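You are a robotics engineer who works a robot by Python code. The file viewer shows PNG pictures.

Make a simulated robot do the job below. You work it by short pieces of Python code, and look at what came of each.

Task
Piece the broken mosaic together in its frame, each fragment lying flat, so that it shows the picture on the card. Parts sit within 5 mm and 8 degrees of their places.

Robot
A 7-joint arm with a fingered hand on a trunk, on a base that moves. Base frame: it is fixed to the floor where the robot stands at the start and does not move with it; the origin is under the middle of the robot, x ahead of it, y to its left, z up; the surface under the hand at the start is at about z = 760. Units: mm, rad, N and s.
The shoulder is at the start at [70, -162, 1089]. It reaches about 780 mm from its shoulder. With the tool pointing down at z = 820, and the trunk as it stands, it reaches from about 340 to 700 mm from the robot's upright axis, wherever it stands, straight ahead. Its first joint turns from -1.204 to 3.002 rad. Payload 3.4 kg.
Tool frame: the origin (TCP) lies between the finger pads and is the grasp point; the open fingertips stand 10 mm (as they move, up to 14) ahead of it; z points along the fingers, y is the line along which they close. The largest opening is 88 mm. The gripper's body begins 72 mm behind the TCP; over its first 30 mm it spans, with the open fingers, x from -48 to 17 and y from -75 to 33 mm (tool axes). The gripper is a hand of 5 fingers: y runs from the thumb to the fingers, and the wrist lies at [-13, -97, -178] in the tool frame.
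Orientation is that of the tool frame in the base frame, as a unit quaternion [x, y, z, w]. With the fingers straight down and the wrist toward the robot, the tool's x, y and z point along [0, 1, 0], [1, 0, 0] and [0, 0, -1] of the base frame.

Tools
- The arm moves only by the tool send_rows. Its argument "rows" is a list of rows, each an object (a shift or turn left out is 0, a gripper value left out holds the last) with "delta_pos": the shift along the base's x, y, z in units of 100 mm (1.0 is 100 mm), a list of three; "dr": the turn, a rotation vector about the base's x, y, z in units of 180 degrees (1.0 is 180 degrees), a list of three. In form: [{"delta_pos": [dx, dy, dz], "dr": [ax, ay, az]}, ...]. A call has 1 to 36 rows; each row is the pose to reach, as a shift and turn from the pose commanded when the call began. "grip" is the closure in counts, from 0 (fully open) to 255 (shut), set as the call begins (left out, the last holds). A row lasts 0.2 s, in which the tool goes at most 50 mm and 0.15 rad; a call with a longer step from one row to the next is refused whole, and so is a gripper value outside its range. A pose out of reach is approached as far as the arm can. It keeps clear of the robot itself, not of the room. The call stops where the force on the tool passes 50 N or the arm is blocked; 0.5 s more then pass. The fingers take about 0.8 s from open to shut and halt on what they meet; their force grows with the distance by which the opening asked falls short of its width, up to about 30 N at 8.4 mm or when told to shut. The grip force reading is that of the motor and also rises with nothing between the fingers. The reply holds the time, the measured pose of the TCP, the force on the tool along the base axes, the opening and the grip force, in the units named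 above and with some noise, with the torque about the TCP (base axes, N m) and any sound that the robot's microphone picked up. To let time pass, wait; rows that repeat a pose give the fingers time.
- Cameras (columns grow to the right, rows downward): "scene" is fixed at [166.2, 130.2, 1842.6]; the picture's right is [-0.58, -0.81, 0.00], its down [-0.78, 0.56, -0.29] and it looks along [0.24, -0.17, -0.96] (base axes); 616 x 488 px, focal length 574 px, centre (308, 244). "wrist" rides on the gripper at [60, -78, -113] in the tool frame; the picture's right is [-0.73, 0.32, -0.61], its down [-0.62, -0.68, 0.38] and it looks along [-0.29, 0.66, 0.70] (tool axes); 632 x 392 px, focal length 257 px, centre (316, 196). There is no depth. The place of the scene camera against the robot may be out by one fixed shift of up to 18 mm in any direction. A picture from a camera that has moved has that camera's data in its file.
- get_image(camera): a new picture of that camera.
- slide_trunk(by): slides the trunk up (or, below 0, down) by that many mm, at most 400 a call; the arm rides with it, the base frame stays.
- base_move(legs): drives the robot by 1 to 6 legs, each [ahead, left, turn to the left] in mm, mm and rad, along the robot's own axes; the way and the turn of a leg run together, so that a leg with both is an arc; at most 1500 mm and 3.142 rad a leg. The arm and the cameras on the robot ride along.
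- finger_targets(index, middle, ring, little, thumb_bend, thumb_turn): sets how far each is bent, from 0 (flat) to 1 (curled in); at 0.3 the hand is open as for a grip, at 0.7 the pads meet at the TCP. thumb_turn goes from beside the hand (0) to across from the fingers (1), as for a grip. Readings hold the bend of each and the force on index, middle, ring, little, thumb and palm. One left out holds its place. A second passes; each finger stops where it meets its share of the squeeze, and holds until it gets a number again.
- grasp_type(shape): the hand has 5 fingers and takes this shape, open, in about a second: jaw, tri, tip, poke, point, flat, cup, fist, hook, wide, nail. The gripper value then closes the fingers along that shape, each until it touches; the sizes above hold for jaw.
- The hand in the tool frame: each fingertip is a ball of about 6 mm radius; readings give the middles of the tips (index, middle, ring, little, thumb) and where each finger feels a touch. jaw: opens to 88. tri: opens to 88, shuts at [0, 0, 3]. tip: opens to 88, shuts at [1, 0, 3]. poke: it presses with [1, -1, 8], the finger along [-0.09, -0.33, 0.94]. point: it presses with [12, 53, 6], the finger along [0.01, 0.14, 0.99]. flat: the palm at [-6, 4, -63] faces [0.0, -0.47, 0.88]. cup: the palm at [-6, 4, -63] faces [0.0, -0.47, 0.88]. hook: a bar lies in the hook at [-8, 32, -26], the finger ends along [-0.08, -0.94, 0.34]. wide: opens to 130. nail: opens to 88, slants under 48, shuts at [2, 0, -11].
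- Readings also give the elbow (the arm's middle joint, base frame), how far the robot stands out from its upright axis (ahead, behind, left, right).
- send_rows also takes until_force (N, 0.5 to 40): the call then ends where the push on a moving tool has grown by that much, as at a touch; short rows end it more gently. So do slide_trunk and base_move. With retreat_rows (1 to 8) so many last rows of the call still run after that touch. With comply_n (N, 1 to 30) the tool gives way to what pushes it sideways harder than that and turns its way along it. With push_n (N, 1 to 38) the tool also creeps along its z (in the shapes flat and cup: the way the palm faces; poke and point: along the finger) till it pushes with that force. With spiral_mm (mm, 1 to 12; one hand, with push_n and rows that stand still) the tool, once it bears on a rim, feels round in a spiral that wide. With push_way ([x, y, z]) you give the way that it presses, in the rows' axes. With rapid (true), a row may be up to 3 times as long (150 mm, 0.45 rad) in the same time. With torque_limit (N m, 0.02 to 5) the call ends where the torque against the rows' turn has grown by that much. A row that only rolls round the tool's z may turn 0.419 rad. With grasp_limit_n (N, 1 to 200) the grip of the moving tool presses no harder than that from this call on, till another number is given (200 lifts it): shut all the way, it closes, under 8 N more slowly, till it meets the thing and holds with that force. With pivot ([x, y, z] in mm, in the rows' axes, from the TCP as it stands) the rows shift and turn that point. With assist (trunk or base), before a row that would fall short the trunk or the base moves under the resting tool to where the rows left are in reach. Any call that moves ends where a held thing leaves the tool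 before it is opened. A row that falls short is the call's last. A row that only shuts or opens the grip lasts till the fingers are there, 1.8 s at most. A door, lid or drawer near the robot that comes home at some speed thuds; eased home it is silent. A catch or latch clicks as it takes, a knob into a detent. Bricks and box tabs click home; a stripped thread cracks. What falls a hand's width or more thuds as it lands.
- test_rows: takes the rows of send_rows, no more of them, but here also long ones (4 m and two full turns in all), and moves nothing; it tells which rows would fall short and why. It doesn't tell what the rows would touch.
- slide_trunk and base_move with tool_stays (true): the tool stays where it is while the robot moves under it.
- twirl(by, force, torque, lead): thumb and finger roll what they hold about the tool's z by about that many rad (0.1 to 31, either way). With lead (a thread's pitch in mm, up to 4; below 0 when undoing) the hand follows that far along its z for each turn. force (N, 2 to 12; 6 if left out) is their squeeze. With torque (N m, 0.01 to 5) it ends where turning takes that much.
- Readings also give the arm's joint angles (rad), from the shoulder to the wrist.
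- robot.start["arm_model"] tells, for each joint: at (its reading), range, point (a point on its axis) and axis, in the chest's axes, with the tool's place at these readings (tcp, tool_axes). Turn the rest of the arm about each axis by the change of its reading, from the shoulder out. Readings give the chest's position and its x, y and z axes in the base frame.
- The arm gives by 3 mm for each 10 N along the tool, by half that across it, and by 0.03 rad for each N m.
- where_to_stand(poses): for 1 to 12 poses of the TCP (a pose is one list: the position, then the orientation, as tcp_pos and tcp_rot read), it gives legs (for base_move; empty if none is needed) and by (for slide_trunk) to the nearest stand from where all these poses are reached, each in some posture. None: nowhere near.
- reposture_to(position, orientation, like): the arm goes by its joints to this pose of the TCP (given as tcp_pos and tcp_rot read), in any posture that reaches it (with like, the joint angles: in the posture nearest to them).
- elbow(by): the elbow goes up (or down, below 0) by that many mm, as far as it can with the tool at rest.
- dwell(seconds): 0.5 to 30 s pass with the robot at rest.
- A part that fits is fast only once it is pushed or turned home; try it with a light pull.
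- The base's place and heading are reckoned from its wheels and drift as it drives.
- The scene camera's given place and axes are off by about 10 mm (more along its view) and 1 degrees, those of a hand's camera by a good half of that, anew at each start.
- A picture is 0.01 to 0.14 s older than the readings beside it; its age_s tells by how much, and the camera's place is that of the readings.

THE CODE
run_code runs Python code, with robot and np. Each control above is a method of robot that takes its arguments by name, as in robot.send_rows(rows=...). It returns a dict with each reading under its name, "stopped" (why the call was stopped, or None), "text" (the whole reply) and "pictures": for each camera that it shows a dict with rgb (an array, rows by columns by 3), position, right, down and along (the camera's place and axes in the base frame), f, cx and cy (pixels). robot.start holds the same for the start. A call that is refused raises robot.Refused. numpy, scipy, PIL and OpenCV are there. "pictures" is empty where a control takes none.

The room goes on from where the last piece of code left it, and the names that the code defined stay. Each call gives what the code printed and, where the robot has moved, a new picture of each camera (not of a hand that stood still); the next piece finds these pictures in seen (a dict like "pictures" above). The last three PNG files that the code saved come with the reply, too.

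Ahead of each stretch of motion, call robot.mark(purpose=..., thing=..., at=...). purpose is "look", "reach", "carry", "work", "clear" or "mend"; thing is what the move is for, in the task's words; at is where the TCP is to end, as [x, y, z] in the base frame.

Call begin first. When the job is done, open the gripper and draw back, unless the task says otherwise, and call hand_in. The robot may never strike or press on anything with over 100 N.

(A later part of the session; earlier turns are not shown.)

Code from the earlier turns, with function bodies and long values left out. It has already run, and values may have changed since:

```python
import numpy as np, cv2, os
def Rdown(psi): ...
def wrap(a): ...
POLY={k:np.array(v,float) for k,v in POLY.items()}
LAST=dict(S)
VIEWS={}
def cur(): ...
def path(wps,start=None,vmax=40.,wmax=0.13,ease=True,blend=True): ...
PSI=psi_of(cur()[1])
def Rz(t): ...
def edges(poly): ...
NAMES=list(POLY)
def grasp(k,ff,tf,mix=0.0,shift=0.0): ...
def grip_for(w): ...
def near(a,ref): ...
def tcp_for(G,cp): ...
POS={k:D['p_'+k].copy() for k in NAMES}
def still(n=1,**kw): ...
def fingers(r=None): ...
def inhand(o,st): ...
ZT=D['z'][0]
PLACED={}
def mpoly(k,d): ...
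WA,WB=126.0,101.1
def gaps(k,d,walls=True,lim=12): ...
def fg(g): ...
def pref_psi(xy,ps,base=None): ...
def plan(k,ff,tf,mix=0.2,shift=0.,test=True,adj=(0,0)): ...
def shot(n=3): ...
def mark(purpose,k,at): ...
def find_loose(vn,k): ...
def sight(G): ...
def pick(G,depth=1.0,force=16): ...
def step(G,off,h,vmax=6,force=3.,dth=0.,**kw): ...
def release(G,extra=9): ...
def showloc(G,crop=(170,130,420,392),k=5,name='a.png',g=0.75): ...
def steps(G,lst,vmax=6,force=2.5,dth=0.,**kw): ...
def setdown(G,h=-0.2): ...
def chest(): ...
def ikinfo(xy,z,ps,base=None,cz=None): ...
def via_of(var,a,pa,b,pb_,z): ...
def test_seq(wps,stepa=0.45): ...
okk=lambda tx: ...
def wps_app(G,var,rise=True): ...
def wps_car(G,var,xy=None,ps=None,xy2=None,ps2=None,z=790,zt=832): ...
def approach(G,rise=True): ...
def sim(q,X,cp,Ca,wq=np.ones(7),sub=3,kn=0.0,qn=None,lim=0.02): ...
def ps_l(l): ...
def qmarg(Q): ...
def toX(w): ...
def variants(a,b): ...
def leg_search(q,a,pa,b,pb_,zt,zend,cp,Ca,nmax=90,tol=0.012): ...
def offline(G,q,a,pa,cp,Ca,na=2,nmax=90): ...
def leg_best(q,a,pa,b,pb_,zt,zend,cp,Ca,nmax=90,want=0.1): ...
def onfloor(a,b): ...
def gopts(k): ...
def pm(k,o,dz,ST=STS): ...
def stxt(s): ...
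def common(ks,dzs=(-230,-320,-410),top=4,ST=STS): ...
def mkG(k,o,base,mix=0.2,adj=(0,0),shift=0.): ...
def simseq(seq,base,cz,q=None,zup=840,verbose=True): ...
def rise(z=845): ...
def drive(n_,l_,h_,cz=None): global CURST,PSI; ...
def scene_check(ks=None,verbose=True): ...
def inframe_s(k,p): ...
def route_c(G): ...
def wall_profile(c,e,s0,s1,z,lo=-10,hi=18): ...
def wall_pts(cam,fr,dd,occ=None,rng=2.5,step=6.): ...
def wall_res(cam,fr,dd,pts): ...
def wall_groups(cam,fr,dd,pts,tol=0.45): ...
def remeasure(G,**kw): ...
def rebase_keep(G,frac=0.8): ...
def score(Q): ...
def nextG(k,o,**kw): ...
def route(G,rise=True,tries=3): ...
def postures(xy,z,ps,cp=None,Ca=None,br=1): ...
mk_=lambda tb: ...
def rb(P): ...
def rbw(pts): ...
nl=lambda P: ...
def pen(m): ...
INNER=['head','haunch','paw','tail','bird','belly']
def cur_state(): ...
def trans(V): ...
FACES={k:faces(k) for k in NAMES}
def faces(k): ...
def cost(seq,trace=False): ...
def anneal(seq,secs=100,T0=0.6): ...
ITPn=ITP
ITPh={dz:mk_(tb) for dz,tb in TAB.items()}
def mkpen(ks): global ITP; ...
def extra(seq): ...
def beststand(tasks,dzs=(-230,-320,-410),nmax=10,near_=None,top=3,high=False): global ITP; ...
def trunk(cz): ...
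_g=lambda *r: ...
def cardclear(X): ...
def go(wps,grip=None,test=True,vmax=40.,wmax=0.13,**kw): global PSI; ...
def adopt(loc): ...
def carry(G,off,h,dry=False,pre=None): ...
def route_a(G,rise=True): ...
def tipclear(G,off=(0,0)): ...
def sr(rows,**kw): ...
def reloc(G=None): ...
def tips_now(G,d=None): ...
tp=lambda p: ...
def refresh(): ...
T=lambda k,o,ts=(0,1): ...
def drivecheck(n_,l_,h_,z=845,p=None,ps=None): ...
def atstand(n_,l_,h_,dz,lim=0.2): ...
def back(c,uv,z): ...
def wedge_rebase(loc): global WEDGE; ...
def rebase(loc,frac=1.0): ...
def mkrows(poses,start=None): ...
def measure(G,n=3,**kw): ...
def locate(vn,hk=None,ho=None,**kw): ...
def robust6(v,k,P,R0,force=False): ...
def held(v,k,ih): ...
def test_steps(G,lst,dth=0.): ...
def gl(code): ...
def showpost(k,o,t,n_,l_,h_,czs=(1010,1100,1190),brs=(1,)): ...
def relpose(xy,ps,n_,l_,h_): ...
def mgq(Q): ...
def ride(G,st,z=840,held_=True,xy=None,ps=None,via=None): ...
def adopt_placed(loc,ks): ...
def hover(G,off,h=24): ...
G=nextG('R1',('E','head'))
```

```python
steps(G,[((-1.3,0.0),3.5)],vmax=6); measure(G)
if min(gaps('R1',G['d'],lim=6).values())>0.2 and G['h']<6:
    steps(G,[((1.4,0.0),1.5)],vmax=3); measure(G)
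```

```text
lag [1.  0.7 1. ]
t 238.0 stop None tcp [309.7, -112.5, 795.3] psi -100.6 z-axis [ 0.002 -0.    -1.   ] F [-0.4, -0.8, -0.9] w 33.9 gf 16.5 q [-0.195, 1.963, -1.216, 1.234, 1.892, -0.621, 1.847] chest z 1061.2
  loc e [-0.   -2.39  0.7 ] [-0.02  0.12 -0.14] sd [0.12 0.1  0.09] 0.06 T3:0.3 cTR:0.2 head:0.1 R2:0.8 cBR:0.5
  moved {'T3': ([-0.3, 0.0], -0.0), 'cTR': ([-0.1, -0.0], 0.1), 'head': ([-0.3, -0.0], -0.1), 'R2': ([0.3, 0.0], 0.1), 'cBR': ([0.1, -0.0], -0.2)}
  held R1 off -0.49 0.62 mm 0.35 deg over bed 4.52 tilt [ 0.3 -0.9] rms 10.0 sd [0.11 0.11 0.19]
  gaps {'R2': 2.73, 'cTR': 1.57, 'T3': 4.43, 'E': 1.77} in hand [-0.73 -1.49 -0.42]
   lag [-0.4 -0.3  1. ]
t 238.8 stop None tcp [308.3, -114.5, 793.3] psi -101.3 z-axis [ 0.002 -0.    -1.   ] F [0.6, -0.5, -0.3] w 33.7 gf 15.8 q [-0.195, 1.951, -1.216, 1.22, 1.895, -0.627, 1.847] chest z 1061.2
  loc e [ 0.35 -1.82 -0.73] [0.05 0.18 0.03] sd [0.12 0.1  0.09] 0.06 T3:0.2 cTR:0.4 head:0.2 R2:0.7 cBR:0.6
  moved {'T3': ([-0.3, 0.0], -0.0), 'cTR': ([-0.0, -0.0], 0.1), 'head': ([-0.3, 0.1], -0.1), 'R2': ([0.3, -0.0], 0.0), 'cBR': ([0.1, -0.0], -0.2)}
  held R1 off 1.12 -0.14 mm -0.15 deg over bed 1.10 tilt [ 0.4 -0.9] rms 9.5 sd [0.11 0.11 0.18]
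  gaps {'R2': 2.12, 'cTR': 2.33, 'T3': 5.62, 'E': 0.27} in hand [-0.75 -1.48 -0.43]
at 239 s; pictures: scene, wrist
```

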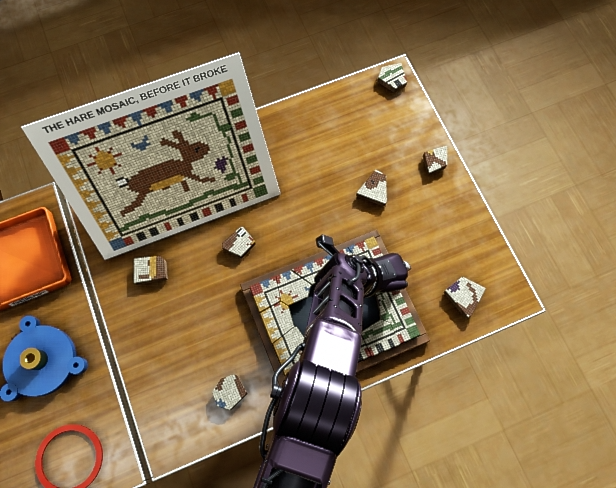

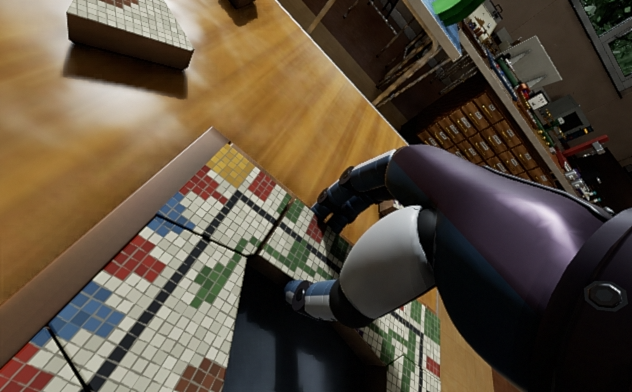

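```python
steps(G,[((1.3,-0.1),-0.8)],vmax=4,force=2.); measure(G)
if G['h']<1.3: G['h']=0; release(G)
print({k:(v[:2].round(1).tolist(),round(float(np.degrees(v[2])),1)) for k,v in PLACED.items()})
atstand(-241,432,30,-320)
```

```text
lag [-0.4  0.1  0.5]
t 239.4 stop None tcp [307.9, -114.6, 791.9] psi -101.3 z-axis [ 0.002 -0.    -1.   ] F [0.6, 0.1, -0.2] w 33.7 gf 15.8 q [-0.199, 1.948, -1.213, 1.218, 1.892, -0.627, 1.85] chest z 1061.2
  loc e [ 1.03 -1.67 -0.38] [0.02 0.16 0.05] sd [0.12 0.1  0.09] 0.06 T3:0.2 cTR:0.3 head:0.2 R2:0.7 cBR:0.6
  moved {'T3': ([-0.3, 0.0], -0.0), 'cTR': ([-0.1, -0.0], 0.1), 'head': ([-0.3, 0.0], -0.1), 'R2': ([0.3, -0.0], 0.0), 'cBR': ([0.1, -0.0], -0.2)}
  held R1 off 0.98 0.19 mm -0.14 deg over bed 0.11 tilt [ 0.3 -0.1] rms 9.3 sd [0.1  0.11 0.19]
  gaps {'R2': 2.45, 'cTR': 2.01, 'T3': 5.27, 'E': 0.4} in hand [-0.69 -1.51 -0.49]
t 240.8 stop None tcp [307.9, -114.5, 791.9] psi -101.3 z-axis [ 0.002 -0.    -1.   ] F [-0.3, -0.1, 0.7] w 52.7 gf 0.0 q [-0.199, 1.948, -1.213, 1.218, 1.892, -0.627, 1.85] chest z 1061.2
  ff [0.0, 0.1, 0.1, 0.1, 0.0, 0.1] tips [[6.6, 31.9, 3.1], [-7.1, 32.1, 4.4], [0.2, -33.5, 1.8]] touch None
  loc e [ 1.04 -1.59 -0.5 ] [0.04 0.15 0.05] sd [0.12 0.1  0.09] 0.06 T3:0.2 cTR:0.3 head:0.2 R2:0.8 cBR:0.7
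  moved {'T3': ([-0.3, 0.0], -0.0), 'cTR': ([-0.0, -0.0], 0.1), 'head': ([-0.3, 0.1], -0.1), 'R2': ([0.3, 0.0], 0.1), 'cBR': ([0.1, -0.0], -0.2)}
  held R1 off 0.27 0.31 mm -0.32 deg over bed -0.19 tilt [-0.1  0. ] rms 9.9 sd [0.09 0.09 0.16]
  gaps {'R2': 2.54, 'cTR': 1.88, 'T3': 4.87, 'E': 1.03}
{'cBL': ([-0.5, -0.5], 0.4), 'cBR': ([1.1, -0.6], 0.2), 'T2': ([0.9, 1.4], -0.7), 'L2': ([-0.3, -1.5], 0.4), 'cTL': ([-1.1, 1.6], 0.0), 'T1': ([-1.4, 1.3], 0.4), 'R2': ([1.1, -1.4], -0.2), 'cTR': ([0.8, 1.4], -0.1), 'B3': ([1.9, -1.9], 0.0), 'B2': ([1.0, -1.1], 1.0), 'T3': ([0.8, 0.5], -0.1), 'L1': ([-1.6, -0.3], -0.2), 'R1': ([0.3, 0.3], -0.3)}
   tail ('T1', 'haunch') pick -1.11 place 0.42 psi -167 -11
   bird ('T3', 'tail') pick 0.22 place 0.36 psi 22 -69
   bird ('T2', 'belly') pick 0.48 place 0.44 psi 80 -11
   haunch ('tail', 'B1') pick -1.00 place 0.28 psi 63 -18
   belly ('haunch', 'paw') pick 0.47 place -0.26 psi -26 83
   belly ('bird', 'B2') pick -0.47 place 0.27 psi -116 -6
   paw ('head', 'B3') pick -1.00 place 0.28 psi 99 -21
at 241 s; pictures: scene, wrist
```

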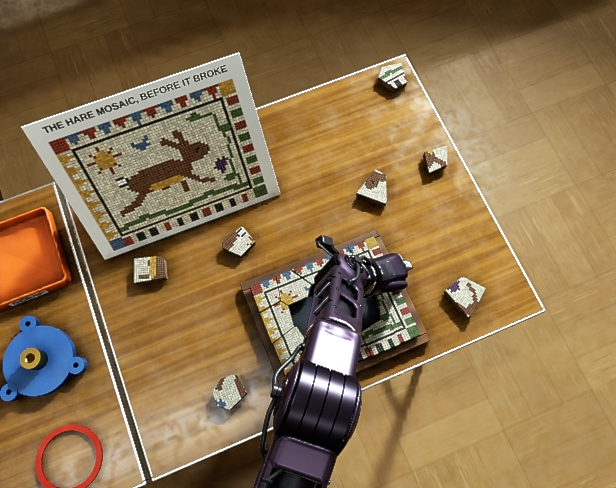

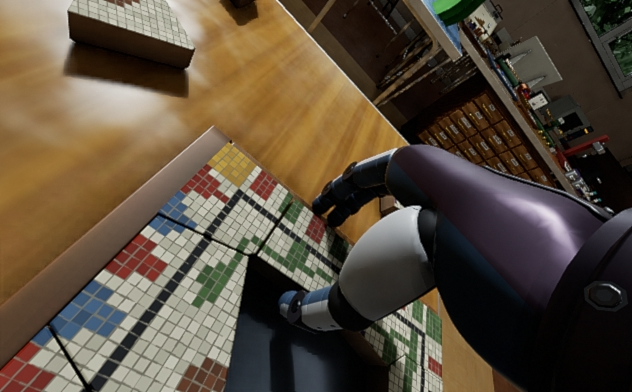

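```python
def extra(seq):
    ks=[k for k,o in seq]; c=0
    for a,b_ in (('head','paw'),('tail','haunch'),('B1','haunch')):
        if a in ks and b_ in ks and ks.index(a)>ks.index(b_): c+=4
    if 'belly' in ks and ks[-1]!='belly': c+=4
    if 'bird' in ks and ks[0]!='bird': c+=0.5
    for k,o in seq:
        F_={f[4]:f for f in FACES[k]}; an=np.degrees(np.arccos(np.clip(-F_[o[0]][1]@F_[o[1]][1],-1,1))); c+=0.1*max(0,an-12)
    return c
for k in INNER+['B1']:
    F_={f[4]:f for f in FACES[k]}
    print(k,[(o,round(float(np.degrees(np.arccos(np.clip(-F_[o[0]][1]@F_[o[1]][1],-1,1))))),round(float(grasp(k,*o,0.2)['w'])),round(float(grasp(k,*o,0.2)['mg']),1)) for o in gopts(k)])
for nm,itp in (('high',ITPh),):
    ITP=itp; refresh(); ITP=ITPn
    rest=[('bird',('T2','belly')),('B1',('haunch','S')),('head',('bird','R1')),('paw',('B3','head')),('tail',('haunch','T1')),('haunch',('tail','B1')),('belly',('haunch','paw'))]
    c,sq=anneal(rest,40); print(nm,c); cost(sq,True)
```

```text
head [(('bird', 'R1'), 8, 59, 5.8), (('R1', 'bird'), 8, 58, 12.4)]
haunch [(('L2', 'belly'), 6, 41, 6.5), (('belly', 'L2'), 6, 41, 11.3), (('B1', 'tail'), 13, 43, 7.9), (('tail', 'B1'), 13, 43, 10.1)]
paw [(('belly', 'R2'), 21, 57, 13.4), (('R2', 'belly'), 21, 57, 13.3), (('B3', 'head'), 24, 55, 15.5), (('head', 'B3'), 24, 54, 14.2)]
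tail [(('haunch', 'T1'), 6, 43, 15.3), (('T1', 'haunch'), 6, 43, 10.0)]
bird [(('tail', 'T3'), 16, 49, 5.9), (('T3', 'tail'), 16, 49, 6.2), (('belly', 'T2'), 6, 53, 11.0), (('T2', 'belly'), 6, 53, 6.1)]
belly [(('haunch', 'paw'), 3, 46, 15.7), (('paw', 'haunch'), 3, 46, 22.2), (('B2', 'bird'), 3, 57, 15.0), (('bird', 'B2'), 3, 57, 7.5)]
B1 [(('haunch', 'S'), 17, 54, 6.6), (('S', 'haunch'), 17, 54, 5.9)]
high 5.554051419159101
('bird', ('T2', 'belly')) pick (n -225 l 450 h 30) -320 0.52 | place same 0.61
('B1', ('haunch', 'S')) pick (n 25 l 50 h 40) -320 0.48 | place (n -325 l 250 h 40) -320 0.38
('head', ('bird', 'R1')) pick (n -75 l 50 h 40) -320 0.41 | place (n -75 l 50 h 40) -410 0.34
('tail', ('haunch', 'T1')) pick (n -75 l 50 h 40) -410 0.49 | place same 0.39
('paw', ('belly', 'R2')) pick (n -75 l 50 h 40) -410 0.36 | place same 0.34
('haunch', ('B1', 'tail')) pick (n -75 l 50 h 40) -410 0.27 | place same 0.54
('belly', ('B2', 'bird')) pick (n -75 l 50 h 40) -410 0.48 | place same 0.39
at 241 s; pictures: none, as the robot has not moved
```

```python
def pick(G,depth=1.0,force=16):
    k=G['k']; o=G['o']; xy,ps=tcp_for(G,o['cp']); ps=near(ps,PSI); z=o['P'][2]-depth; p,R=cur()
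    wps=[((*xy,z),ps)]
    if np.linalg.norm(xy-p[:2])>4: wps=[((*xy,p[2]-6),ps)]+wps
    r=go(wps,vmax=14,grip=grip_for(min(G['w']+13,87)),until_force=4)
    assert r['stopped'] is None
    v=VIEWS[shot()]; ho=robust6(v,k,o['P'].copy(),Rz(o['cp'][2])); t_=inhand(ho,v['state'])[0]; print('  before closing',t_.round(2))
    if t_[2]>0.5:
        p,R=cur(); go([((p[0],p[1],p[2]-t_[2]-0.8),ps)],vmax=14,test=False,until_force=4)
    r=still(1,grip=255,grasp_limit_n=force)
    if r['finger forces'][4]<0.7*force: r=still(2)
    fingers()
    vn=shot(); v=VIEWS[vn]; ho=robust6(v,k,ho['P'],Rz(ho['cp'][2])); G['ih']=inhand(ho,v['state']); G['ho']=ho
    print('  in hand',G['ih'][0].round(2),'tilt',np.degrees(G['ih'][1][:2,2]).round(1),'turned %.1f'%np.degrees(wrap(ho['cp'][2]-o['cp'][2])),'rms %.1f con %.1f'%(ho['rms'],ho['con']))
rebase(G['loc'],0.5) if False else None
G=nextG('bird',('T2','belly'))
if route_a(G): approach(G); print(LAST['elbow']); print(carry(G,(0,0),24,dry=True))
```

```text
bird ('T2', 'belly') w 53.4 off 1.0 mg 6.1 pick [288. 227.] 80 place [338. -10.] -11 clear [(229.0, 'belly'), (230.7, 'tail')]
  approach by None card clearance 187
   lag [-2.8 -2.1 -1.8]
t 246.2 stop None tcp [285.0, 225.4, 804.2] psi 80.2 z-axis [ 0.004 -0.    -1.   ] F [-0.4, -0.1, -0.3] w 52.7 gf 0.1 q [0.609, 2.054, -1.377, 1.934, -0.405, 0.672, 1.367] chest z 1061.7
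  seen bird [289.8 225.3 779.2] -10.4 deg expected [288.5 226. ] -10.3 rms 8.0 con 43.8
[91.3, 87.3, 1165.1]
  carry by None card clearance 166
True
at 246 s; pictures: scene, wrist
```

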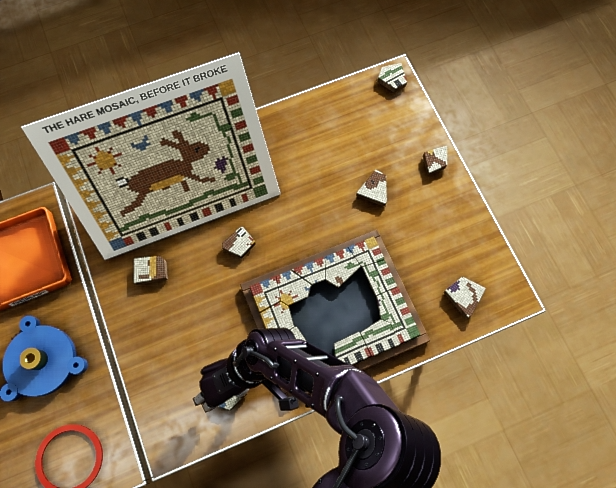

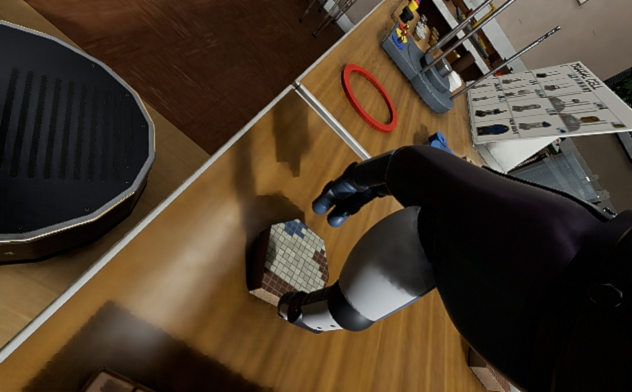

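```python
pick(G,depth=0.6)
from scipy.optimize import minimize
def sep(A,B_):
    nA,dA=edges(A); nB,dB=edges(B_); return max(((B_@nA.T)-dA).min(0).max(),((A@nB.T)-dB).min(0).max())
def pack(gmin=0.4,last='belly',verbose=True):
    ks=[k for k in NAMES if k not in PLACED]; pairs=[(k,j) for k in ks for j in NAMES if j!=k and (j in PLACED or ks.index(j)>ks.index(k)) and sep(POLY[k],POLY[j])<4]
    def cons(x):
        P_={k:mpoly(k,np.r_[x[2*i:2*i+2],0]) for i,k in enumerate(ks)}; P_.update({k:mpoly(k,d) for k,d in PLACED.items()})
        out=[sep(P_[k],P_[j])-(x[-1] if last in (k,j) else gmin) for k,j in pairs]
        if 'B1' in ks: out.append(P_['B1'][:,1].min()+WB-0.2)
        return np.array(out)
    r=minimize(lambda x:-x[-1]+0.01*(x[:-1]**2).sum(),np.zeros(2*len(ks)+1),constraints=dict(type='ineq',fun=cons),method='SLSQP')
    out={k:r.x[2*i:2*i+2] for i,k in enumerate(ks)}
    if verbose: print('  room for',last,'%.2f'%r.x[-1],{k:v.round(1).tolist() for k,v in out.items()})
    return out
TG=pack()
for d_ in (TG['bird'],(0,0),(0,1.5),(-0.5,-2),(-0.5,-3)): print(d_,fg(gaps('bird',np.r_[d_,0],lim=7)))
```

```text
lag [2.3 0.7 1.4]
t 247.8 stop None tcp [291.4, 227.5, 780.0] psi 79.6 z-axis [ 0.006  0.001 -1.   ] F [0.7, 0.5, -1.6] w 66.2 gf 0.0 q [0.611, 1.983, -1.422, 1.89, -0.394, 0.627, 1.332] chest z 1061.7
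  before closing [ 0.4  -1.36 -1.39]
t 249.1 stop None tcp [291.1, 228.1, 778.2] psi 79.6 z-axis [ 0.006  0.001 -1.   ] F [0.2, 0.2, 0.3] w 47.5 gf 15.8 q [0.609, 1.981, -1.422, 1.892, -0.394, 0.623, 1.333] chest z 1061.6
t 249.8 stop None tcp [291.1, 228.2, 778.2] psi 79.6 z-axis [ 0.006  0.001 -1.   ] F [0.5, 0.7, 0.4] w 44.9 gf 16.2 q [0.609, 1.981, -1.421, 1.892, -0.394, 0.623, 1.333] chest z 1061.7
  ff [7.7, 8.1, 0.1, 0.0, 15.6, 0.1] tips [[7.2, 29.6, 2.7], [-8.3, 30.0, 3.8], [0.4, -29.9, 2.3]] touch [[8.4, 27.0, 3.2], [-7.5, 26.0, 2.8], None, None, [1.3, -26.7, 2.4]]
  in hand [ 0.11 -1.39 -1.84] tilt [-0.1  0.2] turned -0.8 rms 9.6 con 54.6
  room for belly 2.17 {'tail': [-1.0, 1.0], 'bird': [-1.6, 1.8], 'head': [0.0, 0.1], 'haunch': [-0.7, -0.0], 'belly': [0.5, 0.7], 'paw': [1.9, 0.1], 'B1': [0.3, -0.4]}
[-1.5959155   1.75556199] {'T2': 0.4, 'T1': 0.4, 'T3': 2.15}
(0, 0) {'T2': 2.1, 'T1': 2.75, 'T3': 1.87}
(0, 1.5) {'T2': 0.6, 'T1': 1.8, 'T3': 1.0}
(-0.5, -2) {'T2': 4.12, 'T1': 3.63, 'T3': 3.44}
(-0.5, -3) {'T2': 5.12, 'T1': 4.26, 'T3': 4.02}
at 250 s; pictures: scene, wrist
```

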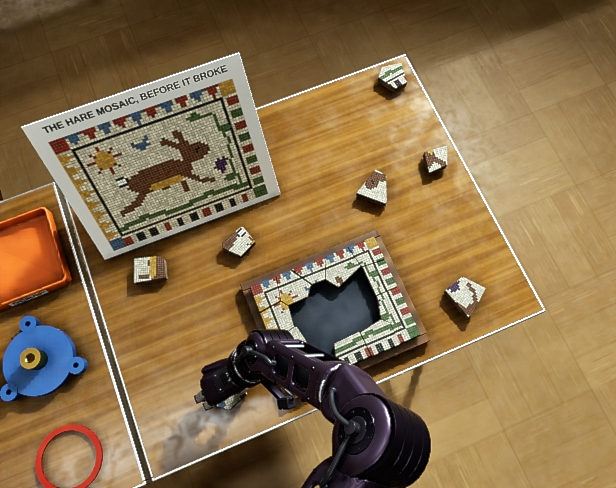

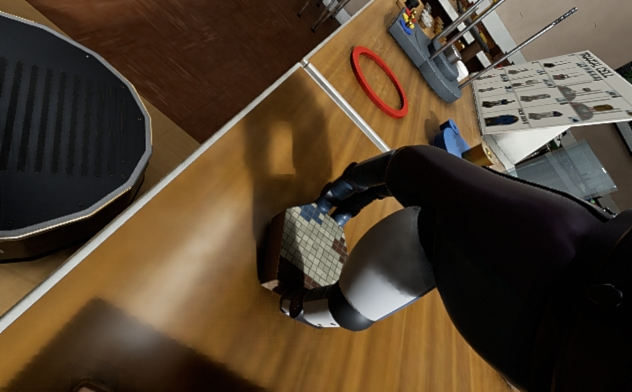

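```python
carry(G,(-0.7,-2.5),24); measure(G); showloc(G,(0,0,520,392),2)
```

```text
carry by None card clearance 168
   lag [-0.5  0.1  0.3]
t 253.3 stop None tcp [334.9, -9.5, 814.4] psi -10.1 z-axis [-0.002  0.006 -1.   ] F [-0.1, 0.9, 0.3] w 44.3 gf 16.3 q [0.576, 2.135, -1.651, 1.58, 0.182, 0.159, 1.957] chest z 1059.8
  ff [7.7, 8.1, 0.0, 0.1, 15.6, 0.0] tips [[7.6, 29.6, 2.4], [-8.3, 30.0, 3.8], [0.4, -29.9, 2.3]] touch [[7.8, 27.2, 2.5], [-8.4, 25.6, 3.1], None, None, [1.4, -26.7, 2.2]]
  loc e [ 0.43 -0.93 -0.81] [-0.14  0.01 -0.05] sd [0.1  0.1  0.09] 0.05 cTL:0.5 T1:0.3 T2:0.6 L1:0.3 tail:0.3 R1:0.3 L2:0.3
  moved {'cTL': ([-0.2, 0.1], -0.1), 'T1': ([-0.2, 0.1], -0.2), 'T2': ([-0.2, -0.0], -0.1), 'L1': ([-0.2, -0.1], -0.1), 'tail': ([0.0, -0.4], -0.3), 'R1': ([0.3, -0.0], -0.1), 'L2': ([0.4, -0.1], -0.2)}
  held bird off 0.08 -2.43 mm 0.35 deg over bed 23.54 tilt [0.2 0.4] rms 8.8 sd [0.16 0.16 0.27]
  gaps {'T2': 4.46, 'T1': 4.4, 'T3': 3.15} in hand [ 0.19 -1.43 -1.85]
at 253 s; pictures: scene, wrist, a.png
```

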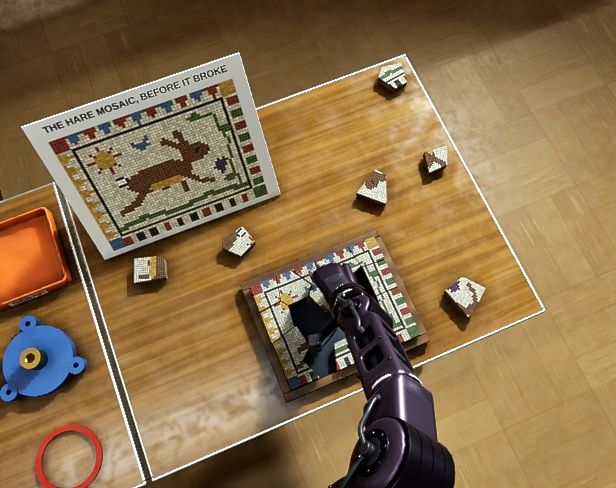

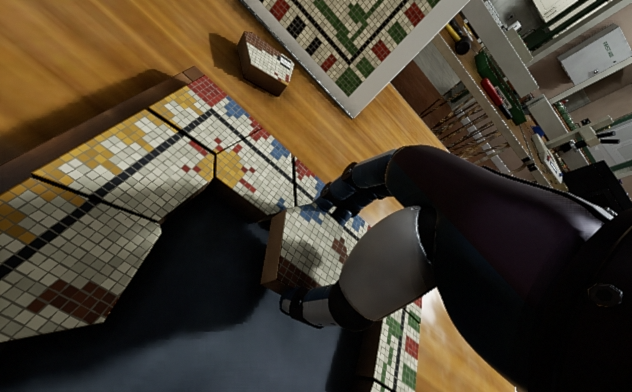

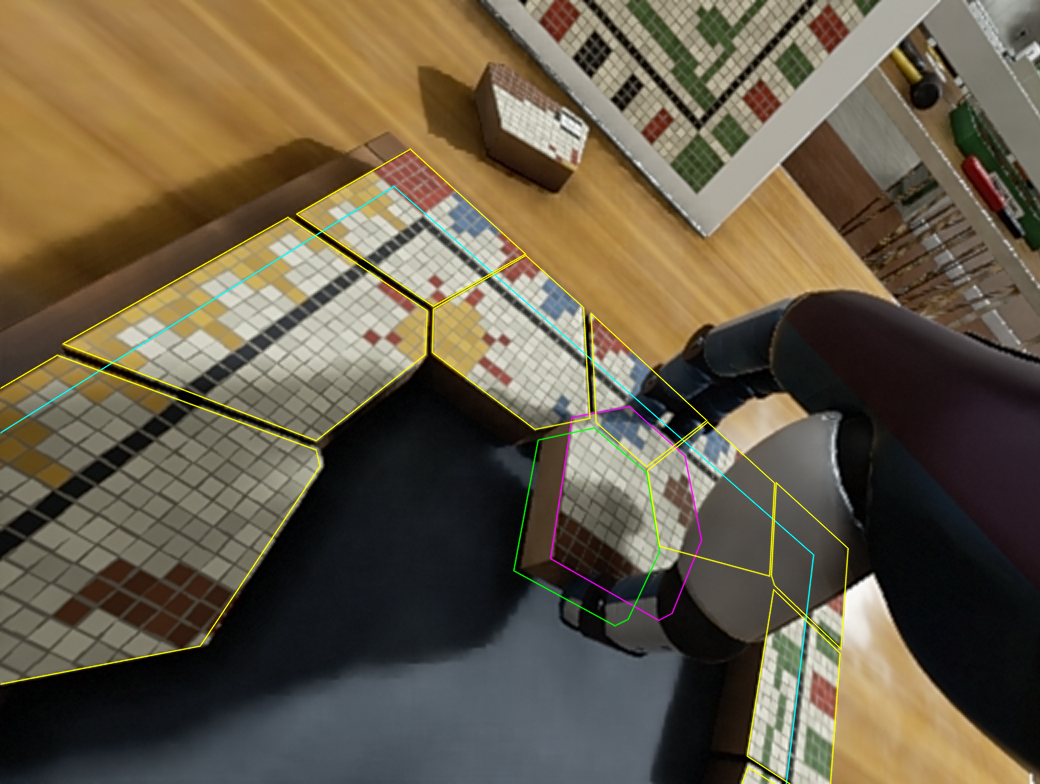

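```python
steps(G,[((-0.4,-1.8),15),((-1.0,1.5),13)],vmax=4,force=2.); measure(G)
```

```text
lag [-0.6  0.5 -1.1]
t 254.7 stop None tcp [338.4, -8.7, 802.8] psi -10.5 z-axis [-0.001 -0.006 -1.   ] F [-0.8, -1.1, -0.8] w 44.3 gf 15.9 q [0.586, 2.105, -1.658, 1.573, 0.183, 0.122, 1.948] chest z 1059.8
  loc e [ 1.56 -0.53  0.07] [-0.08  0.01 -0.06] sd [0.1  0.09 0.09] 0.05 cTL:0.4 T1:0.3 T2:0.4 L1:0.2 tail:0.3 R1:0.2 L2:0.4
  moved {'cTL': ([-0.2, 0.1], -0.1), 'T1': ([-0.2, 0.1], -0.1), 'T2': ([-0.1, -0.0], 0.0), 'L1': ([-0.2, -0.1], -0.1), 'tail': ([-0.1, -0.5], -0.3), 'R1': ([0.3, 0.1], -0.1), 'L2': ([0.5, -0.1], -0.2)}
  held bird off -2.01 1.72 mm 0.32 deg over bed 12.83 tilt [-0.4 -0. ] rms 8.6 sd [0.14 0.14 0.25]
  gaps {'T2': 0.4, 'T1': 0.16, 'T3': 2.44} in hand [ 0.18 -1.59 -1.86]
at 255 s; pictures: scene, wrist
```

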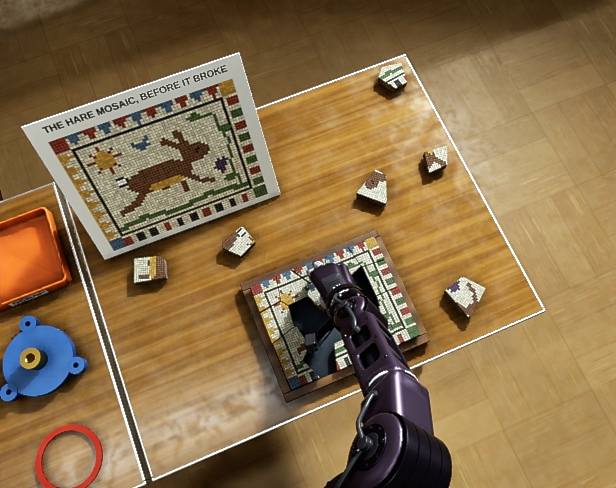

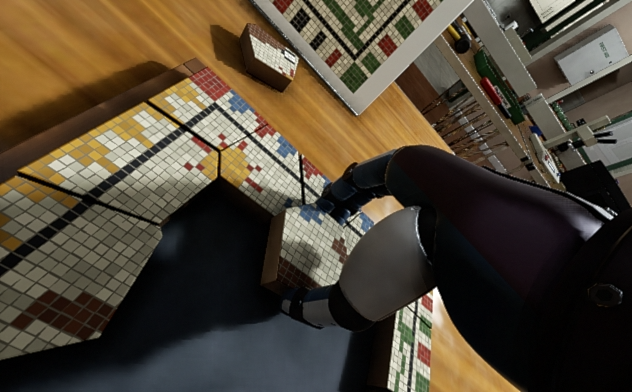

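```python
steps(G,[((-0.9,1.6),11.8)],vmax=4,force=2.); measure(G)
```

```text
lag [3.7 0.9 1.2]
t 255.3 stop None tcp [341.8, -8.9, 803.0] psi -11.0 z-axis [ 0.006  0.002 -1.   ] F [-1.0, -0.1, 0.1] w 44.1 gf 15.9 q [0.599, 2.101, -1.665, 1.566, 0.188, 0.126, 1.951] chest z 1059.8
  loc e [-1.15 -0.62 -0.84] [-0.    0.07  0.01] sd [0.1  0.09 0.09] 0.05 cTL:0.4 T1:0.2 T2:0.7 L1:0.2 tail:0.4 R1:0.4 L2:0.3
  moved {'cTL': ([-0.3, 0.0], -0.1), 'T1': ([0.0, 0.3], 0.0), 'T2': ([-0.1, -0.1], 0.1), 'L1': ([-0.3, -0.2], -0.1), 'tail': ([-0.1, -0.6], -0.2), 'R1': ([0.2, 0.1], -0.2), 'L2': ([0.4, -0.1], -0.2)}
  held bird off -1.80 2.25 mm -0.15 deg over bed 12.10 tilt [ 0.3 -0.2] rms 7.9 sd [0.15 0.15 0.26]
  gaps {'T2': -0.06, 'T1': -0.09, 'T3': 2.02} in hand [ 0.14 -1.8  -1.85]
at 255 s; pictures: scene, wrist
```

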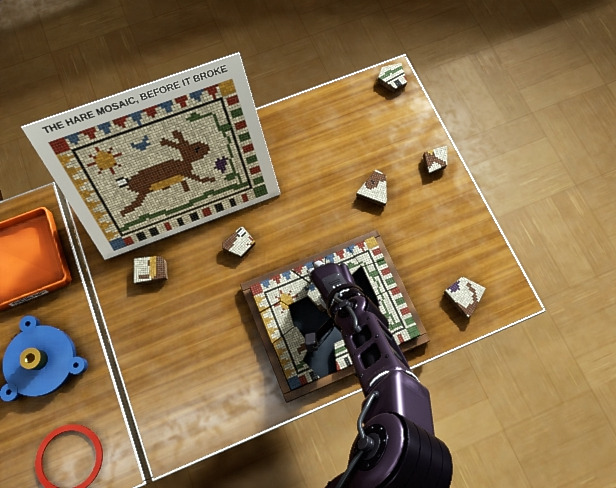

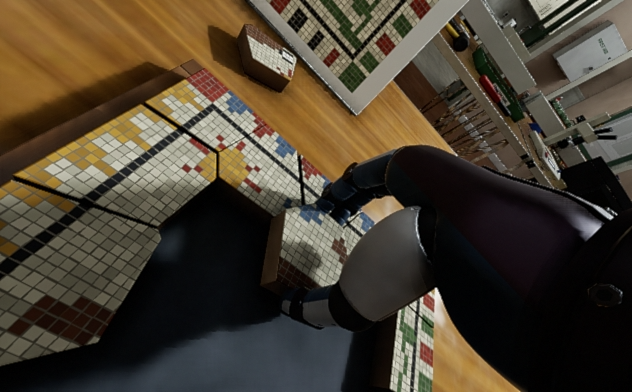

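```python
release(G,extra=8); showloc(G,(0,0,520,392),2); print(LAST['text'][-300:])
```

```text
t 256.6 stop None tcp [341.9, -9.0, 803.1] psi -11.0 z-axis [ 0.006  0.002 -1.   ] F [-0.7, -0.6, 0.8] w 60.3 gf 0.2 q [0.597, 2.101, -1.665, 1.566, 0.188, 0.126, 1.951] chest z 1059.8
  ff [0.0, 0.0, 0.0, 0.0, 0.1, 0.0] tips [[6.8, 37.9, 3.3], [-6.9, 37.4, 3.4], [0.3, -38.2, 2.2]] touch None
  loc e [-1.13 -0.6  -0.8 ] [-0.04  0.08  0.01] sd [0.1  0.09 0.09] 0.05 cTL:0.5 T1:0.3 T2:0.6 L1:0.3 tail:0.4 R1:0.2 L2:0.3
  moved {'cTL': ([-0.3, 0.0], -0.1), 'T1': ([0.1, 0.4], -0.1), 'T2': ([-0.1, -0.1], 0.3), 'L1': ([-0.3, -0.2], -0.1), 'tail': ([-0.1, -0.6], -0.3), 'R1': ([0.1, 0.1], -0.2), 'L2': ([0.4, -0.1], -0.2)}
  held bird off -1.75 1.84 mm -0.44 deg over bed 0.10 tilt [-0.1  0.1] rms 8.1 sd [0.08 0.09 0.16]
  gaps {'T2': 0.4, 'T1': 0.15, 'T3': 2.15}
 about the tool's z of: [2.618, -1.222]
trunk travel left (down, up): [-548.0, 392.0]
robot x, y, heading: [-139.1, 475.2, 0.528]
stands out: [261.0, 261.0, 261.0, 709.0]
chest position: [-139.1, 468.3, 1059.8]
chest axes: [[0.8636, 0.5042, 0.0007], [-0.5042, 0.8636, 0.0028], [0.0008, -0.0028, 1.0]]
at 257 s; pictures: scene, wrist, a.png
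```

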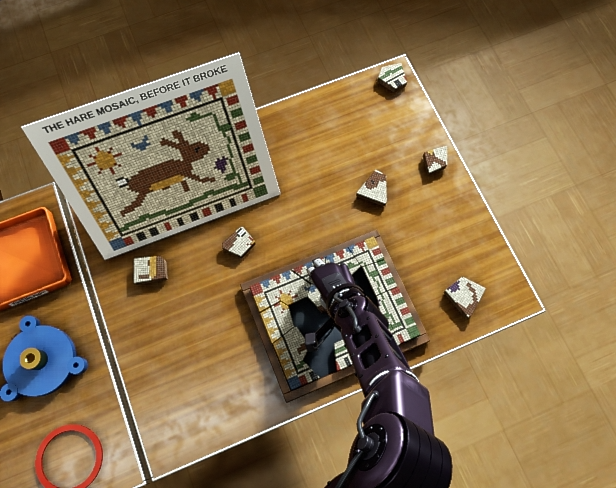

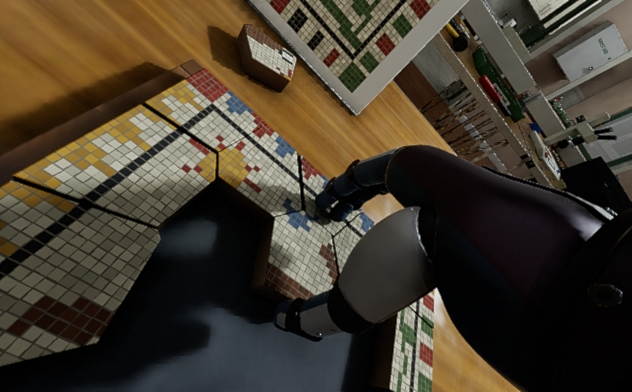

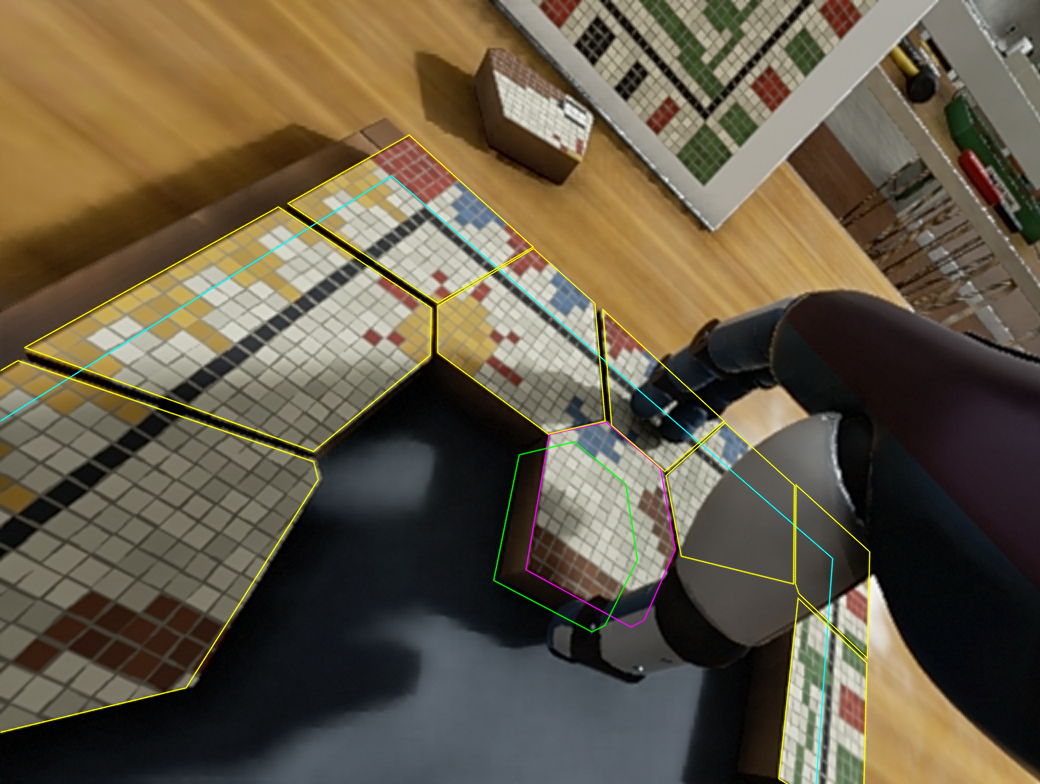

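```python
rebase(G['loc'])
beststand([('B1',('haunch','S'),0)],high=True,top=3,nmax=10); print()
beststand([('B1',('haunch','S'),0)],high=False,top=3,nmax=10); print()
beststand([('B1',('haunch','S'),1)],high=True,top=3,near_=np.r_[onfloor(-50,50),0.6]); print()
beststand([('B1',('haunch','S'),1),('B1',('haunch','S'),0)],high=True,top=2); print()
beststand([('B1',('haunch','S'),1),('tail',('haunch','T1'),0)],high=True,top=2); print()
beststand([('B1',('haunch','S'),1),('head',('bird','R1'),0)],high=True,top=2); print()
```

```text
frame now [305.9  -7.7] -101.15
-230 (n 10 l 0 h 30) [0.72]
-230 (n 10 l 25 h 30) [0.68]
-230 (n 10 l 50 h 30) [0.57]
-320 (n 10 l 0 h 30) [0.6]
-320 (n 10 l 25 h 30) [0.51]
-320 (n 10 l 0 h 40) [0.58]
-410 (n 10 l 0 h 30) [0.28]
-410 (n 10 l 0 h 40) [0.26]
-410 (n 10 l 0 h 20) [0.25]

-230 (n 10 l 25 h 30) [0.66]
-230 (n 10 l 0 h 30) [0.68]
-230 (n 10 l 50 h 30) [0.56]
-320 (n 10 l 0 h 30) [0.57]
-320 (n 10 l 25 h 30) [0.5]
-320 (n 10 l 0 h 20) [0.55]
-410 (n 10 l 0 h 30) [0.28]
-410 (n 10 l 0 h 40) [0.26]
-410 (n 10 l 0 h 20) [0.25]

-230 (n -340 l 325 h 30) [0.43]
-230 (n -340 l 350 h 30) [0.46]
-230 (n -340 l 400 h 20) [0.57]
-320 (n -340 l 225 h 30) [0.44]
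-320 (n -340 l 375 h 30) [0.63]
-320 (n -340 l 250 h 30) [0.45]
-410 (n -315 l 300 h 30) [0.57]
-410 (n -340 l 325 h 30) [0.62]
-410 (n -340 l 225 h 40) [0.5]

-230 (n -90 l -125 h 30) [0.09 0.11]
-230 (n -90 l -100 h 30) [0.03 0.08]
-320 (n -65 l -50 h 30) [0.04 0.07]
-320 (n -40 l -50 h 30) [0.  0.3]
-410 (n -40 l -50 h 30) [-0.03 -0.  ]
-410 (n -40 l -50 h 40) [-0.06  0.01]

-230 (n -140 l 550 h 0) [0.38 0.41]
-230 (n -190 l 500 h 10) [0.33 0.32]
-320 (n -140 l 525 h 10) [0.44 0.45]
-320 (n -165 l 500 h 10) [0.4  0.37]
-410 (n -140 l 450 h 10) [0.42 0.48]
-410 (n -165 l 425 h 20) [0.38 0.43]

-230 (n -240 l -150 h 70) [0.23 0.49]
-230 (n -165 l 75 h -10) [0.21 0.22]
-320 (n -265 l -75 h 60) [0.18 0.21]
-320 (n -240 l -150 h 70) [0.18 0.36]
-410 (n -140 l 300 h 30) [0.17 0.22]
-410 (n -140 l 300 h 20) [0.16 0.23]
at 257 s; pictures: none, as the robot has not moved
```

```python
X=drivecheck(10,25,30,z=840); assert cardclear(X)>40
mark('clear','bird',(*cur()[0][:2],840)); rise(840)
mark('reach','B1',(*POS['B1'][:2],ZT-1)); drive(10,25,30)
loc=reloc()
```

```text
card 122 legs 359 max n 10 hand ends [ 494. -464.] -11
   lag [-1.2 -2.3  0.4]
t 257.7 stop None tcp [340.7, -11.3, 840.4] psi -10.6 z-axis [-0.01   0.002 -1.   ] F [-0.9, -0.1, -0.4] w 60.4 gf 0.1 q [0.464, 2.182, -1.569, 1.578, 0.206, 0.206, 1.991] chest z 1059.8
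t 261.1 stop None tcp [512.5, -466.9, 840.5] psi -9.6 z-axis [-0.006  0.    -1.   ] F [-0.3, -0.3, -0.1] w 60.4 gf 0.1 q [0.468, 2.183, -1.571, 1.581, 0.206, 0.202, 1.991] chest z 1061.2
  base [31.3, 4.9, 0.549] (n 29 l 12 h 31)
  loc e [0.56 3.61 0.35] [ 0.02 -0.01 -0.22] sd [0.48 0.39 0.24] 0.15 haunch:0.0 B1:0.1
  moved {'haunch': ([-0.0, 0.0], 0.0), 'B1': ([0.0, -0.0], -0.0)}
  frame now [303.6 -12.1] -100.94
at 261 s; pictures: scene, wrist
```

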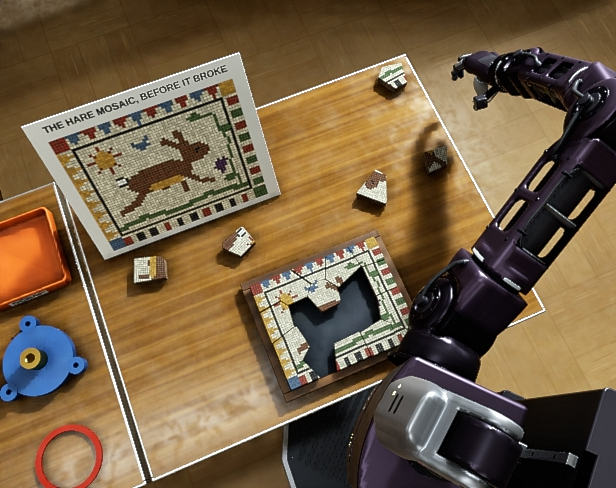

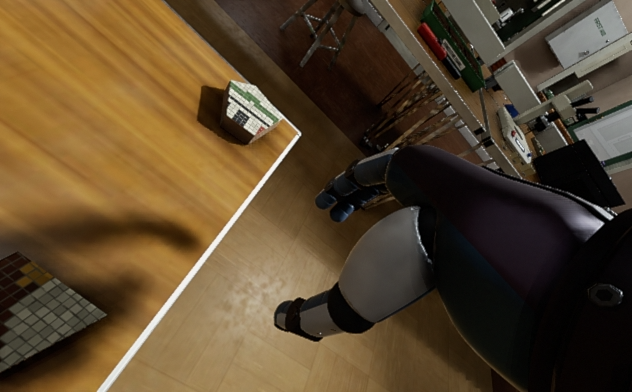

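```python
G=nextG('B1',('haunch','S'))
tipclear(G,(0,-1)); tipclear(G,(0,2))
for d_ in ((0.3,-1.2),(0.3,0),(0.3,1.5),(0.8,1.5),(1.2,2),(1.5,3)): print(d_,fg(gaps('B1',np.r_[d_,0],lim=7)))
if route_a(G,False): approach(G,False); print(LAST['elbow'])
```

```text
B1 ('haunch', 'S') w 53.9 off 0.0 mg 6.6 pick [ 648. -398.] -16 place [243.  57.] -24 clear [(139.7, 'haunch'), (180.9, 'head')]
  tips to laid fragments {'index': (4.3, 'L2'), 'middle': (14.7, 'B2'), 'thumb': (2.8, 'cBL')}
  tips to laid fragments {'index': (4.6, 'L2'), 'middle': (16.2, 'B2'), 'thumb': (2.0, 'cBL')}
(0.3, -1.2) {'cBL': 1.17, 'L2': 1.0, 'B2': 1.26, 'S': 0.35}
(0.3, 0) {'cBL': 1.6, 'L2': 0.07, 'B2': 1.62, 'S': 1.55}
(0.3, 1.5) {'cBL': 2.15, 'L2': -1.09, 'B2': 2.08, 'S': 3.05}
(0.8, 1.5) {'cBL': 2.62, 'L2': -0.77, 'B2': 1.6, 'S': 3.05}
(1.2, 2) {'cBL': 3.17, 'L2': -0.9, 'B2': 1.37, 'S': 3.55}
(1.5, 3) {'cBL': 3.82, 'L2': -1.48, 'B2': 1.39, 'S': 4.55}
  approach by None card clearance 224
   lag [3.8 0.2 0.3]
t 262.6 stop None tcp [652.2, -397.9, 806.3] psi -15.8 z-axis [-0.001  0.002 -1.   ] F [0.5, -0.6, 0.2] w 60.4 gf 0.0 q [-0.459, 2.058, -0.792, 1.337, 0.36, 0.099, 2.318] chest z 1059.3
  seen B1 [ 651.3 -399.2  780. ] -92.2 deg expected [ 649.8 -398.5] -92.3 rms 9.2 con 53.7
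[379.8, -296.7, 1164.3]
at 263 s; pictures: scene, wrist
```

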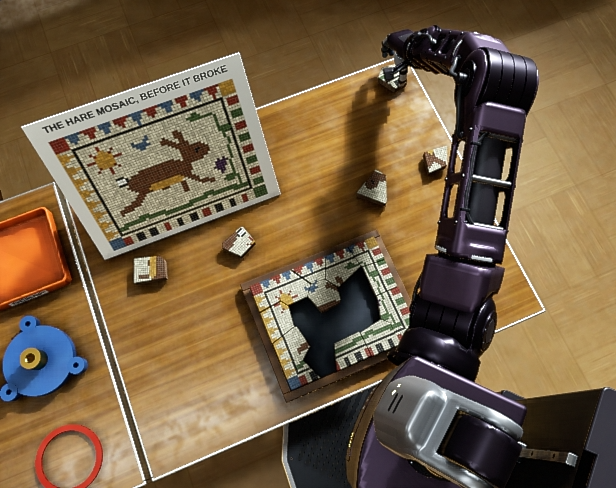

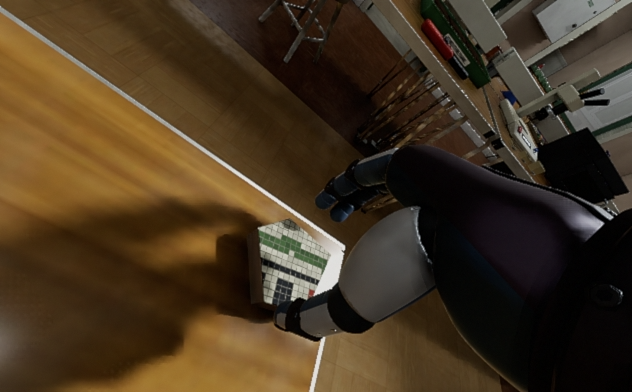

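```python
o_=G['o']; G=nextG('B1',('haunch','S'),shift=-2.5); G['o']=o_; tipclear(G,(0.3,-1.2))
pick(G,depth=1.3)
G['d']=np.zeros(3); tips_now(G,np.array([0.3,-1.2]))
p,R=cur(); cp,Ca=chest()
for st in ((-325,250,40),(-330,225,30),(-300,300,30),(-300,200,30),(-250,300,25)):
    xy,ps=relpose(G['xy2'],G['ps2'],*st)
    X=path([((p[0],p[1],834),PSI),((*xy,840),ps)],wmax=0.145,vmax=45)
    X=np.vstack([X,np.r_[xy,792,ps]])
    Qs,wr=sim(LAST['joint angles'],X,cp,Ca)
    print(st,xy.round(),round(np.degrees(ps)),round(wr,3),Qs[-1].round(2),'mg %.2f'%mgq(Qs[-1]),'card %.0f'%cardclear(X),robot.test_rows(rows=mkrows([(x[:3],Rdown(x[3])) for x in X]))['text'][:60])
    drivecheck(*st,p=xy,ps=ps)
```

```text
B1 ('haunch', 'S') w 53.2 off -2.5 mg 9.1 pick [ 648. -401.] -16 place [242.  55.] -24 clear [(140.3, 'haunch'), (182.9, 'head')]
  tips to laid fragments {'index': (7.0, 'L2'), 'middle': (11.9, 'B2'), 'thumb': (5.6, 'cBL')}
   lag [-2.  -0.1 -1.5]
t 264.3 stop None tcp [647.4, -401.4, 777.2] psi -15.8 z-axis [ 0.  0. -1.] F [0.0, -0.1, 0.0] w 64.2 gf 0.0 q [-0.492, 1.974, -0.738, 1.302, 0.342, 0.063, 2.281] chest z 1059.3
  before closing [ 4.4   1.17 -2.8 ]
t 265.9 stop None tcp [647.4, -401.4, 777.1] psi -15.8 z-axis [ 0.  0. -1.] F [0.1, -0.3, -0.5] w 44.8 gf 16.2 q [-0.492, 1.974, -0.738, 1.302, 0.342, 0.063, 2.281] chest z 1059.3
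  ff [8.6, 7.3, 0.2, 0.0, 15.5, 0.0] tips [[7.8, 30.4, 2.9], [-6.9, 29.7, 2.1], [0.1, -30.0, 1.3]] touch [[7.5, 27.0, 2.5], [-7.3, 25.1, 3.6], None, None, [1.8, -26.1, 1.8]]
  in hand [ 5.17  1.47 -2.92] tilt [0.1 0.3] turned -0.4 rms 8.4 con 48.3
  tips {'index': (9.3, 'L2'), 'middle': (10.0, 'B2'), 'thumb': (8.2, 'cBL')}
(-325, 250, 40) [ 490. -328.] -33 0.003 [ 0.1   2.16 -1.21  2.2   0.31 -0.64  2.47] mg 0.31 card 164 every row is in reach
fingertips at the last pose, as now be
  card 122 legs 337 max n 29 hand ends [242.  55.] -24
(-330, 225, 30) [ 551. -220.] -23 0.001 [-0.41  2.22 -0.59  2.18  0.46 -0.7   2.5 ] mg 0.33 card 76 every row is in reach
fingertips at the last pose, as now be
  card 73 legs 337 max n 29 hand ends [242.  55.] -24
(-300, 300, 30) [ 507. -287.] -23 0.003 [ 0.04  2.15 -1.08  2.22  0.28 -0.64  2.39] mg 0.29 card 140 every row is in reach
fingertips at the last pose, as now be
  card 112 legs 337 max n 29 hand ends [242.  55.] -24
(-300, 200, 30) [ 527. -189.] -23 0.001 [-0.44  2.22 -0.5   2.31  0.47 -0.84  2.54] mg 0.20 card 96 every row is in reach
fingertips at the last pose, as now be
  card 74 legs 337 max n 29 hand ends [242.  55.] -24
(-250, 300, 25) [ 481. -239.] -18 0.003 [ 0.03  2.13 -1.03  2.4   0.23 -0.8   2.38] mg 0.11 card 134 every row is in reach
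fingertips at the last pose, as now be
  card 108 legs 337 max n 29 hand ends [242.  55.] -24
at 266 s; pictures: scene, wrist
```

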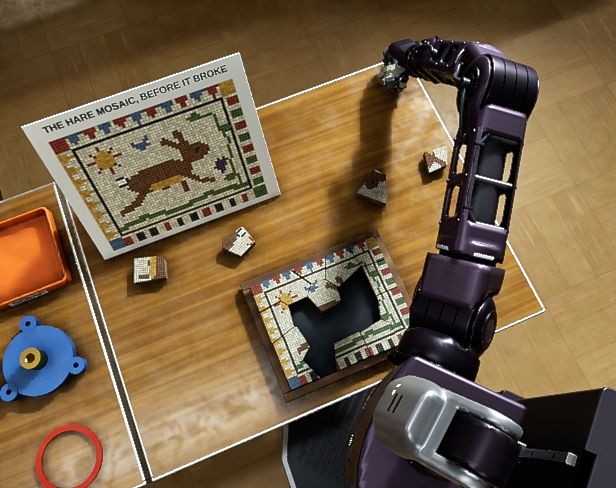

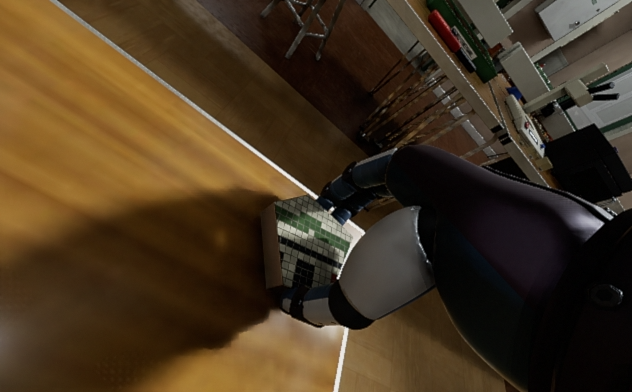

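```python
ride(G,(-335,270,35)); fingers()
loc=reloc(G)
```

```text
card 108 legs 337 max n 29 hand ends [242.  55.] -24
   lag [-1.7 -0.4  1.7]
t 267.8 stop None tcp [519.9, -309.2, 841.7] psi -27.9 z-axis [-0.004 -0.005 -1.   ] F [-0.1, -0.1, -0.7] w 44.3 gf 16.3 q [-0.044, 2.339, -1.04, 2.187, 0.394, -0.471, 2.456] chest z 1059.6
  ff [8.5, 7.3, 0.0, 0.0, 15.3, 0.0] tips [[7.8, 30.4, 2.9], [-6.9, 29.7, 2.1], [-0.4, -29.3, 3.4]] touch [[8.1, 26.8, 2.9], [-6.7, 26.3, 2.7], None, None, [1.0, -25.7, 3.3]]
t 270.9 stop None tcp [230.3, 69.6, 842.2] psi -24.2 z-axis [-0.005 -0.003 -1.   ] F [-0.3, -0.1, -0.2] w 44.0 gf 16.4 q [-0.044, 2.34, -1.04, 2.185, 0.396, -0.469, 2.456] chest z 1061.1
  base [-280.5, 351.9, 0.613] (n -352 l 281 h 35)
  ff [8.8, 6.5, 0.0, 0.0, 15.1, 0.0] tips [[7.2, 30.6, 3.2], [-7.7, 29.4, 2.9], [0.5, -30.7, 3.2]] touch [[7.7, 26.3, 2.9], [-6.7, 26.3, 3.3], None, None, [1.8, -26.3, 3.4]]
  in hand [ 5.61  1.43 -2.51] rms 10.7
  loc e [ 3.76 -5.87  0.25] [-0.04 -0.11 -0.4 ] sd [0.14 0.15 0.15] 0.05 cTL:1.0 T1:0.3 T2:0.7 L1:0.5 L2:0.2 cBL:0.5 cBR:0.5
  moved {'cTL': ([-0.2, 0.0], -0.1), 'T1': ([0.1, 0.3], -0.1), 'T2': ([-0.1, -0.2], 0.3), 'L1': ([-0.3, -0.1], -0.1), 'L2': ([0.1, -0.0], -0.2), 'cBL': ([0.2, 0.0], -0.1), 'cBR': ([0.2, 0.0], -0.3)}
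  frame now [300.4  -5.7] -100.54
at 271 s; pictures: scene, wrist
```

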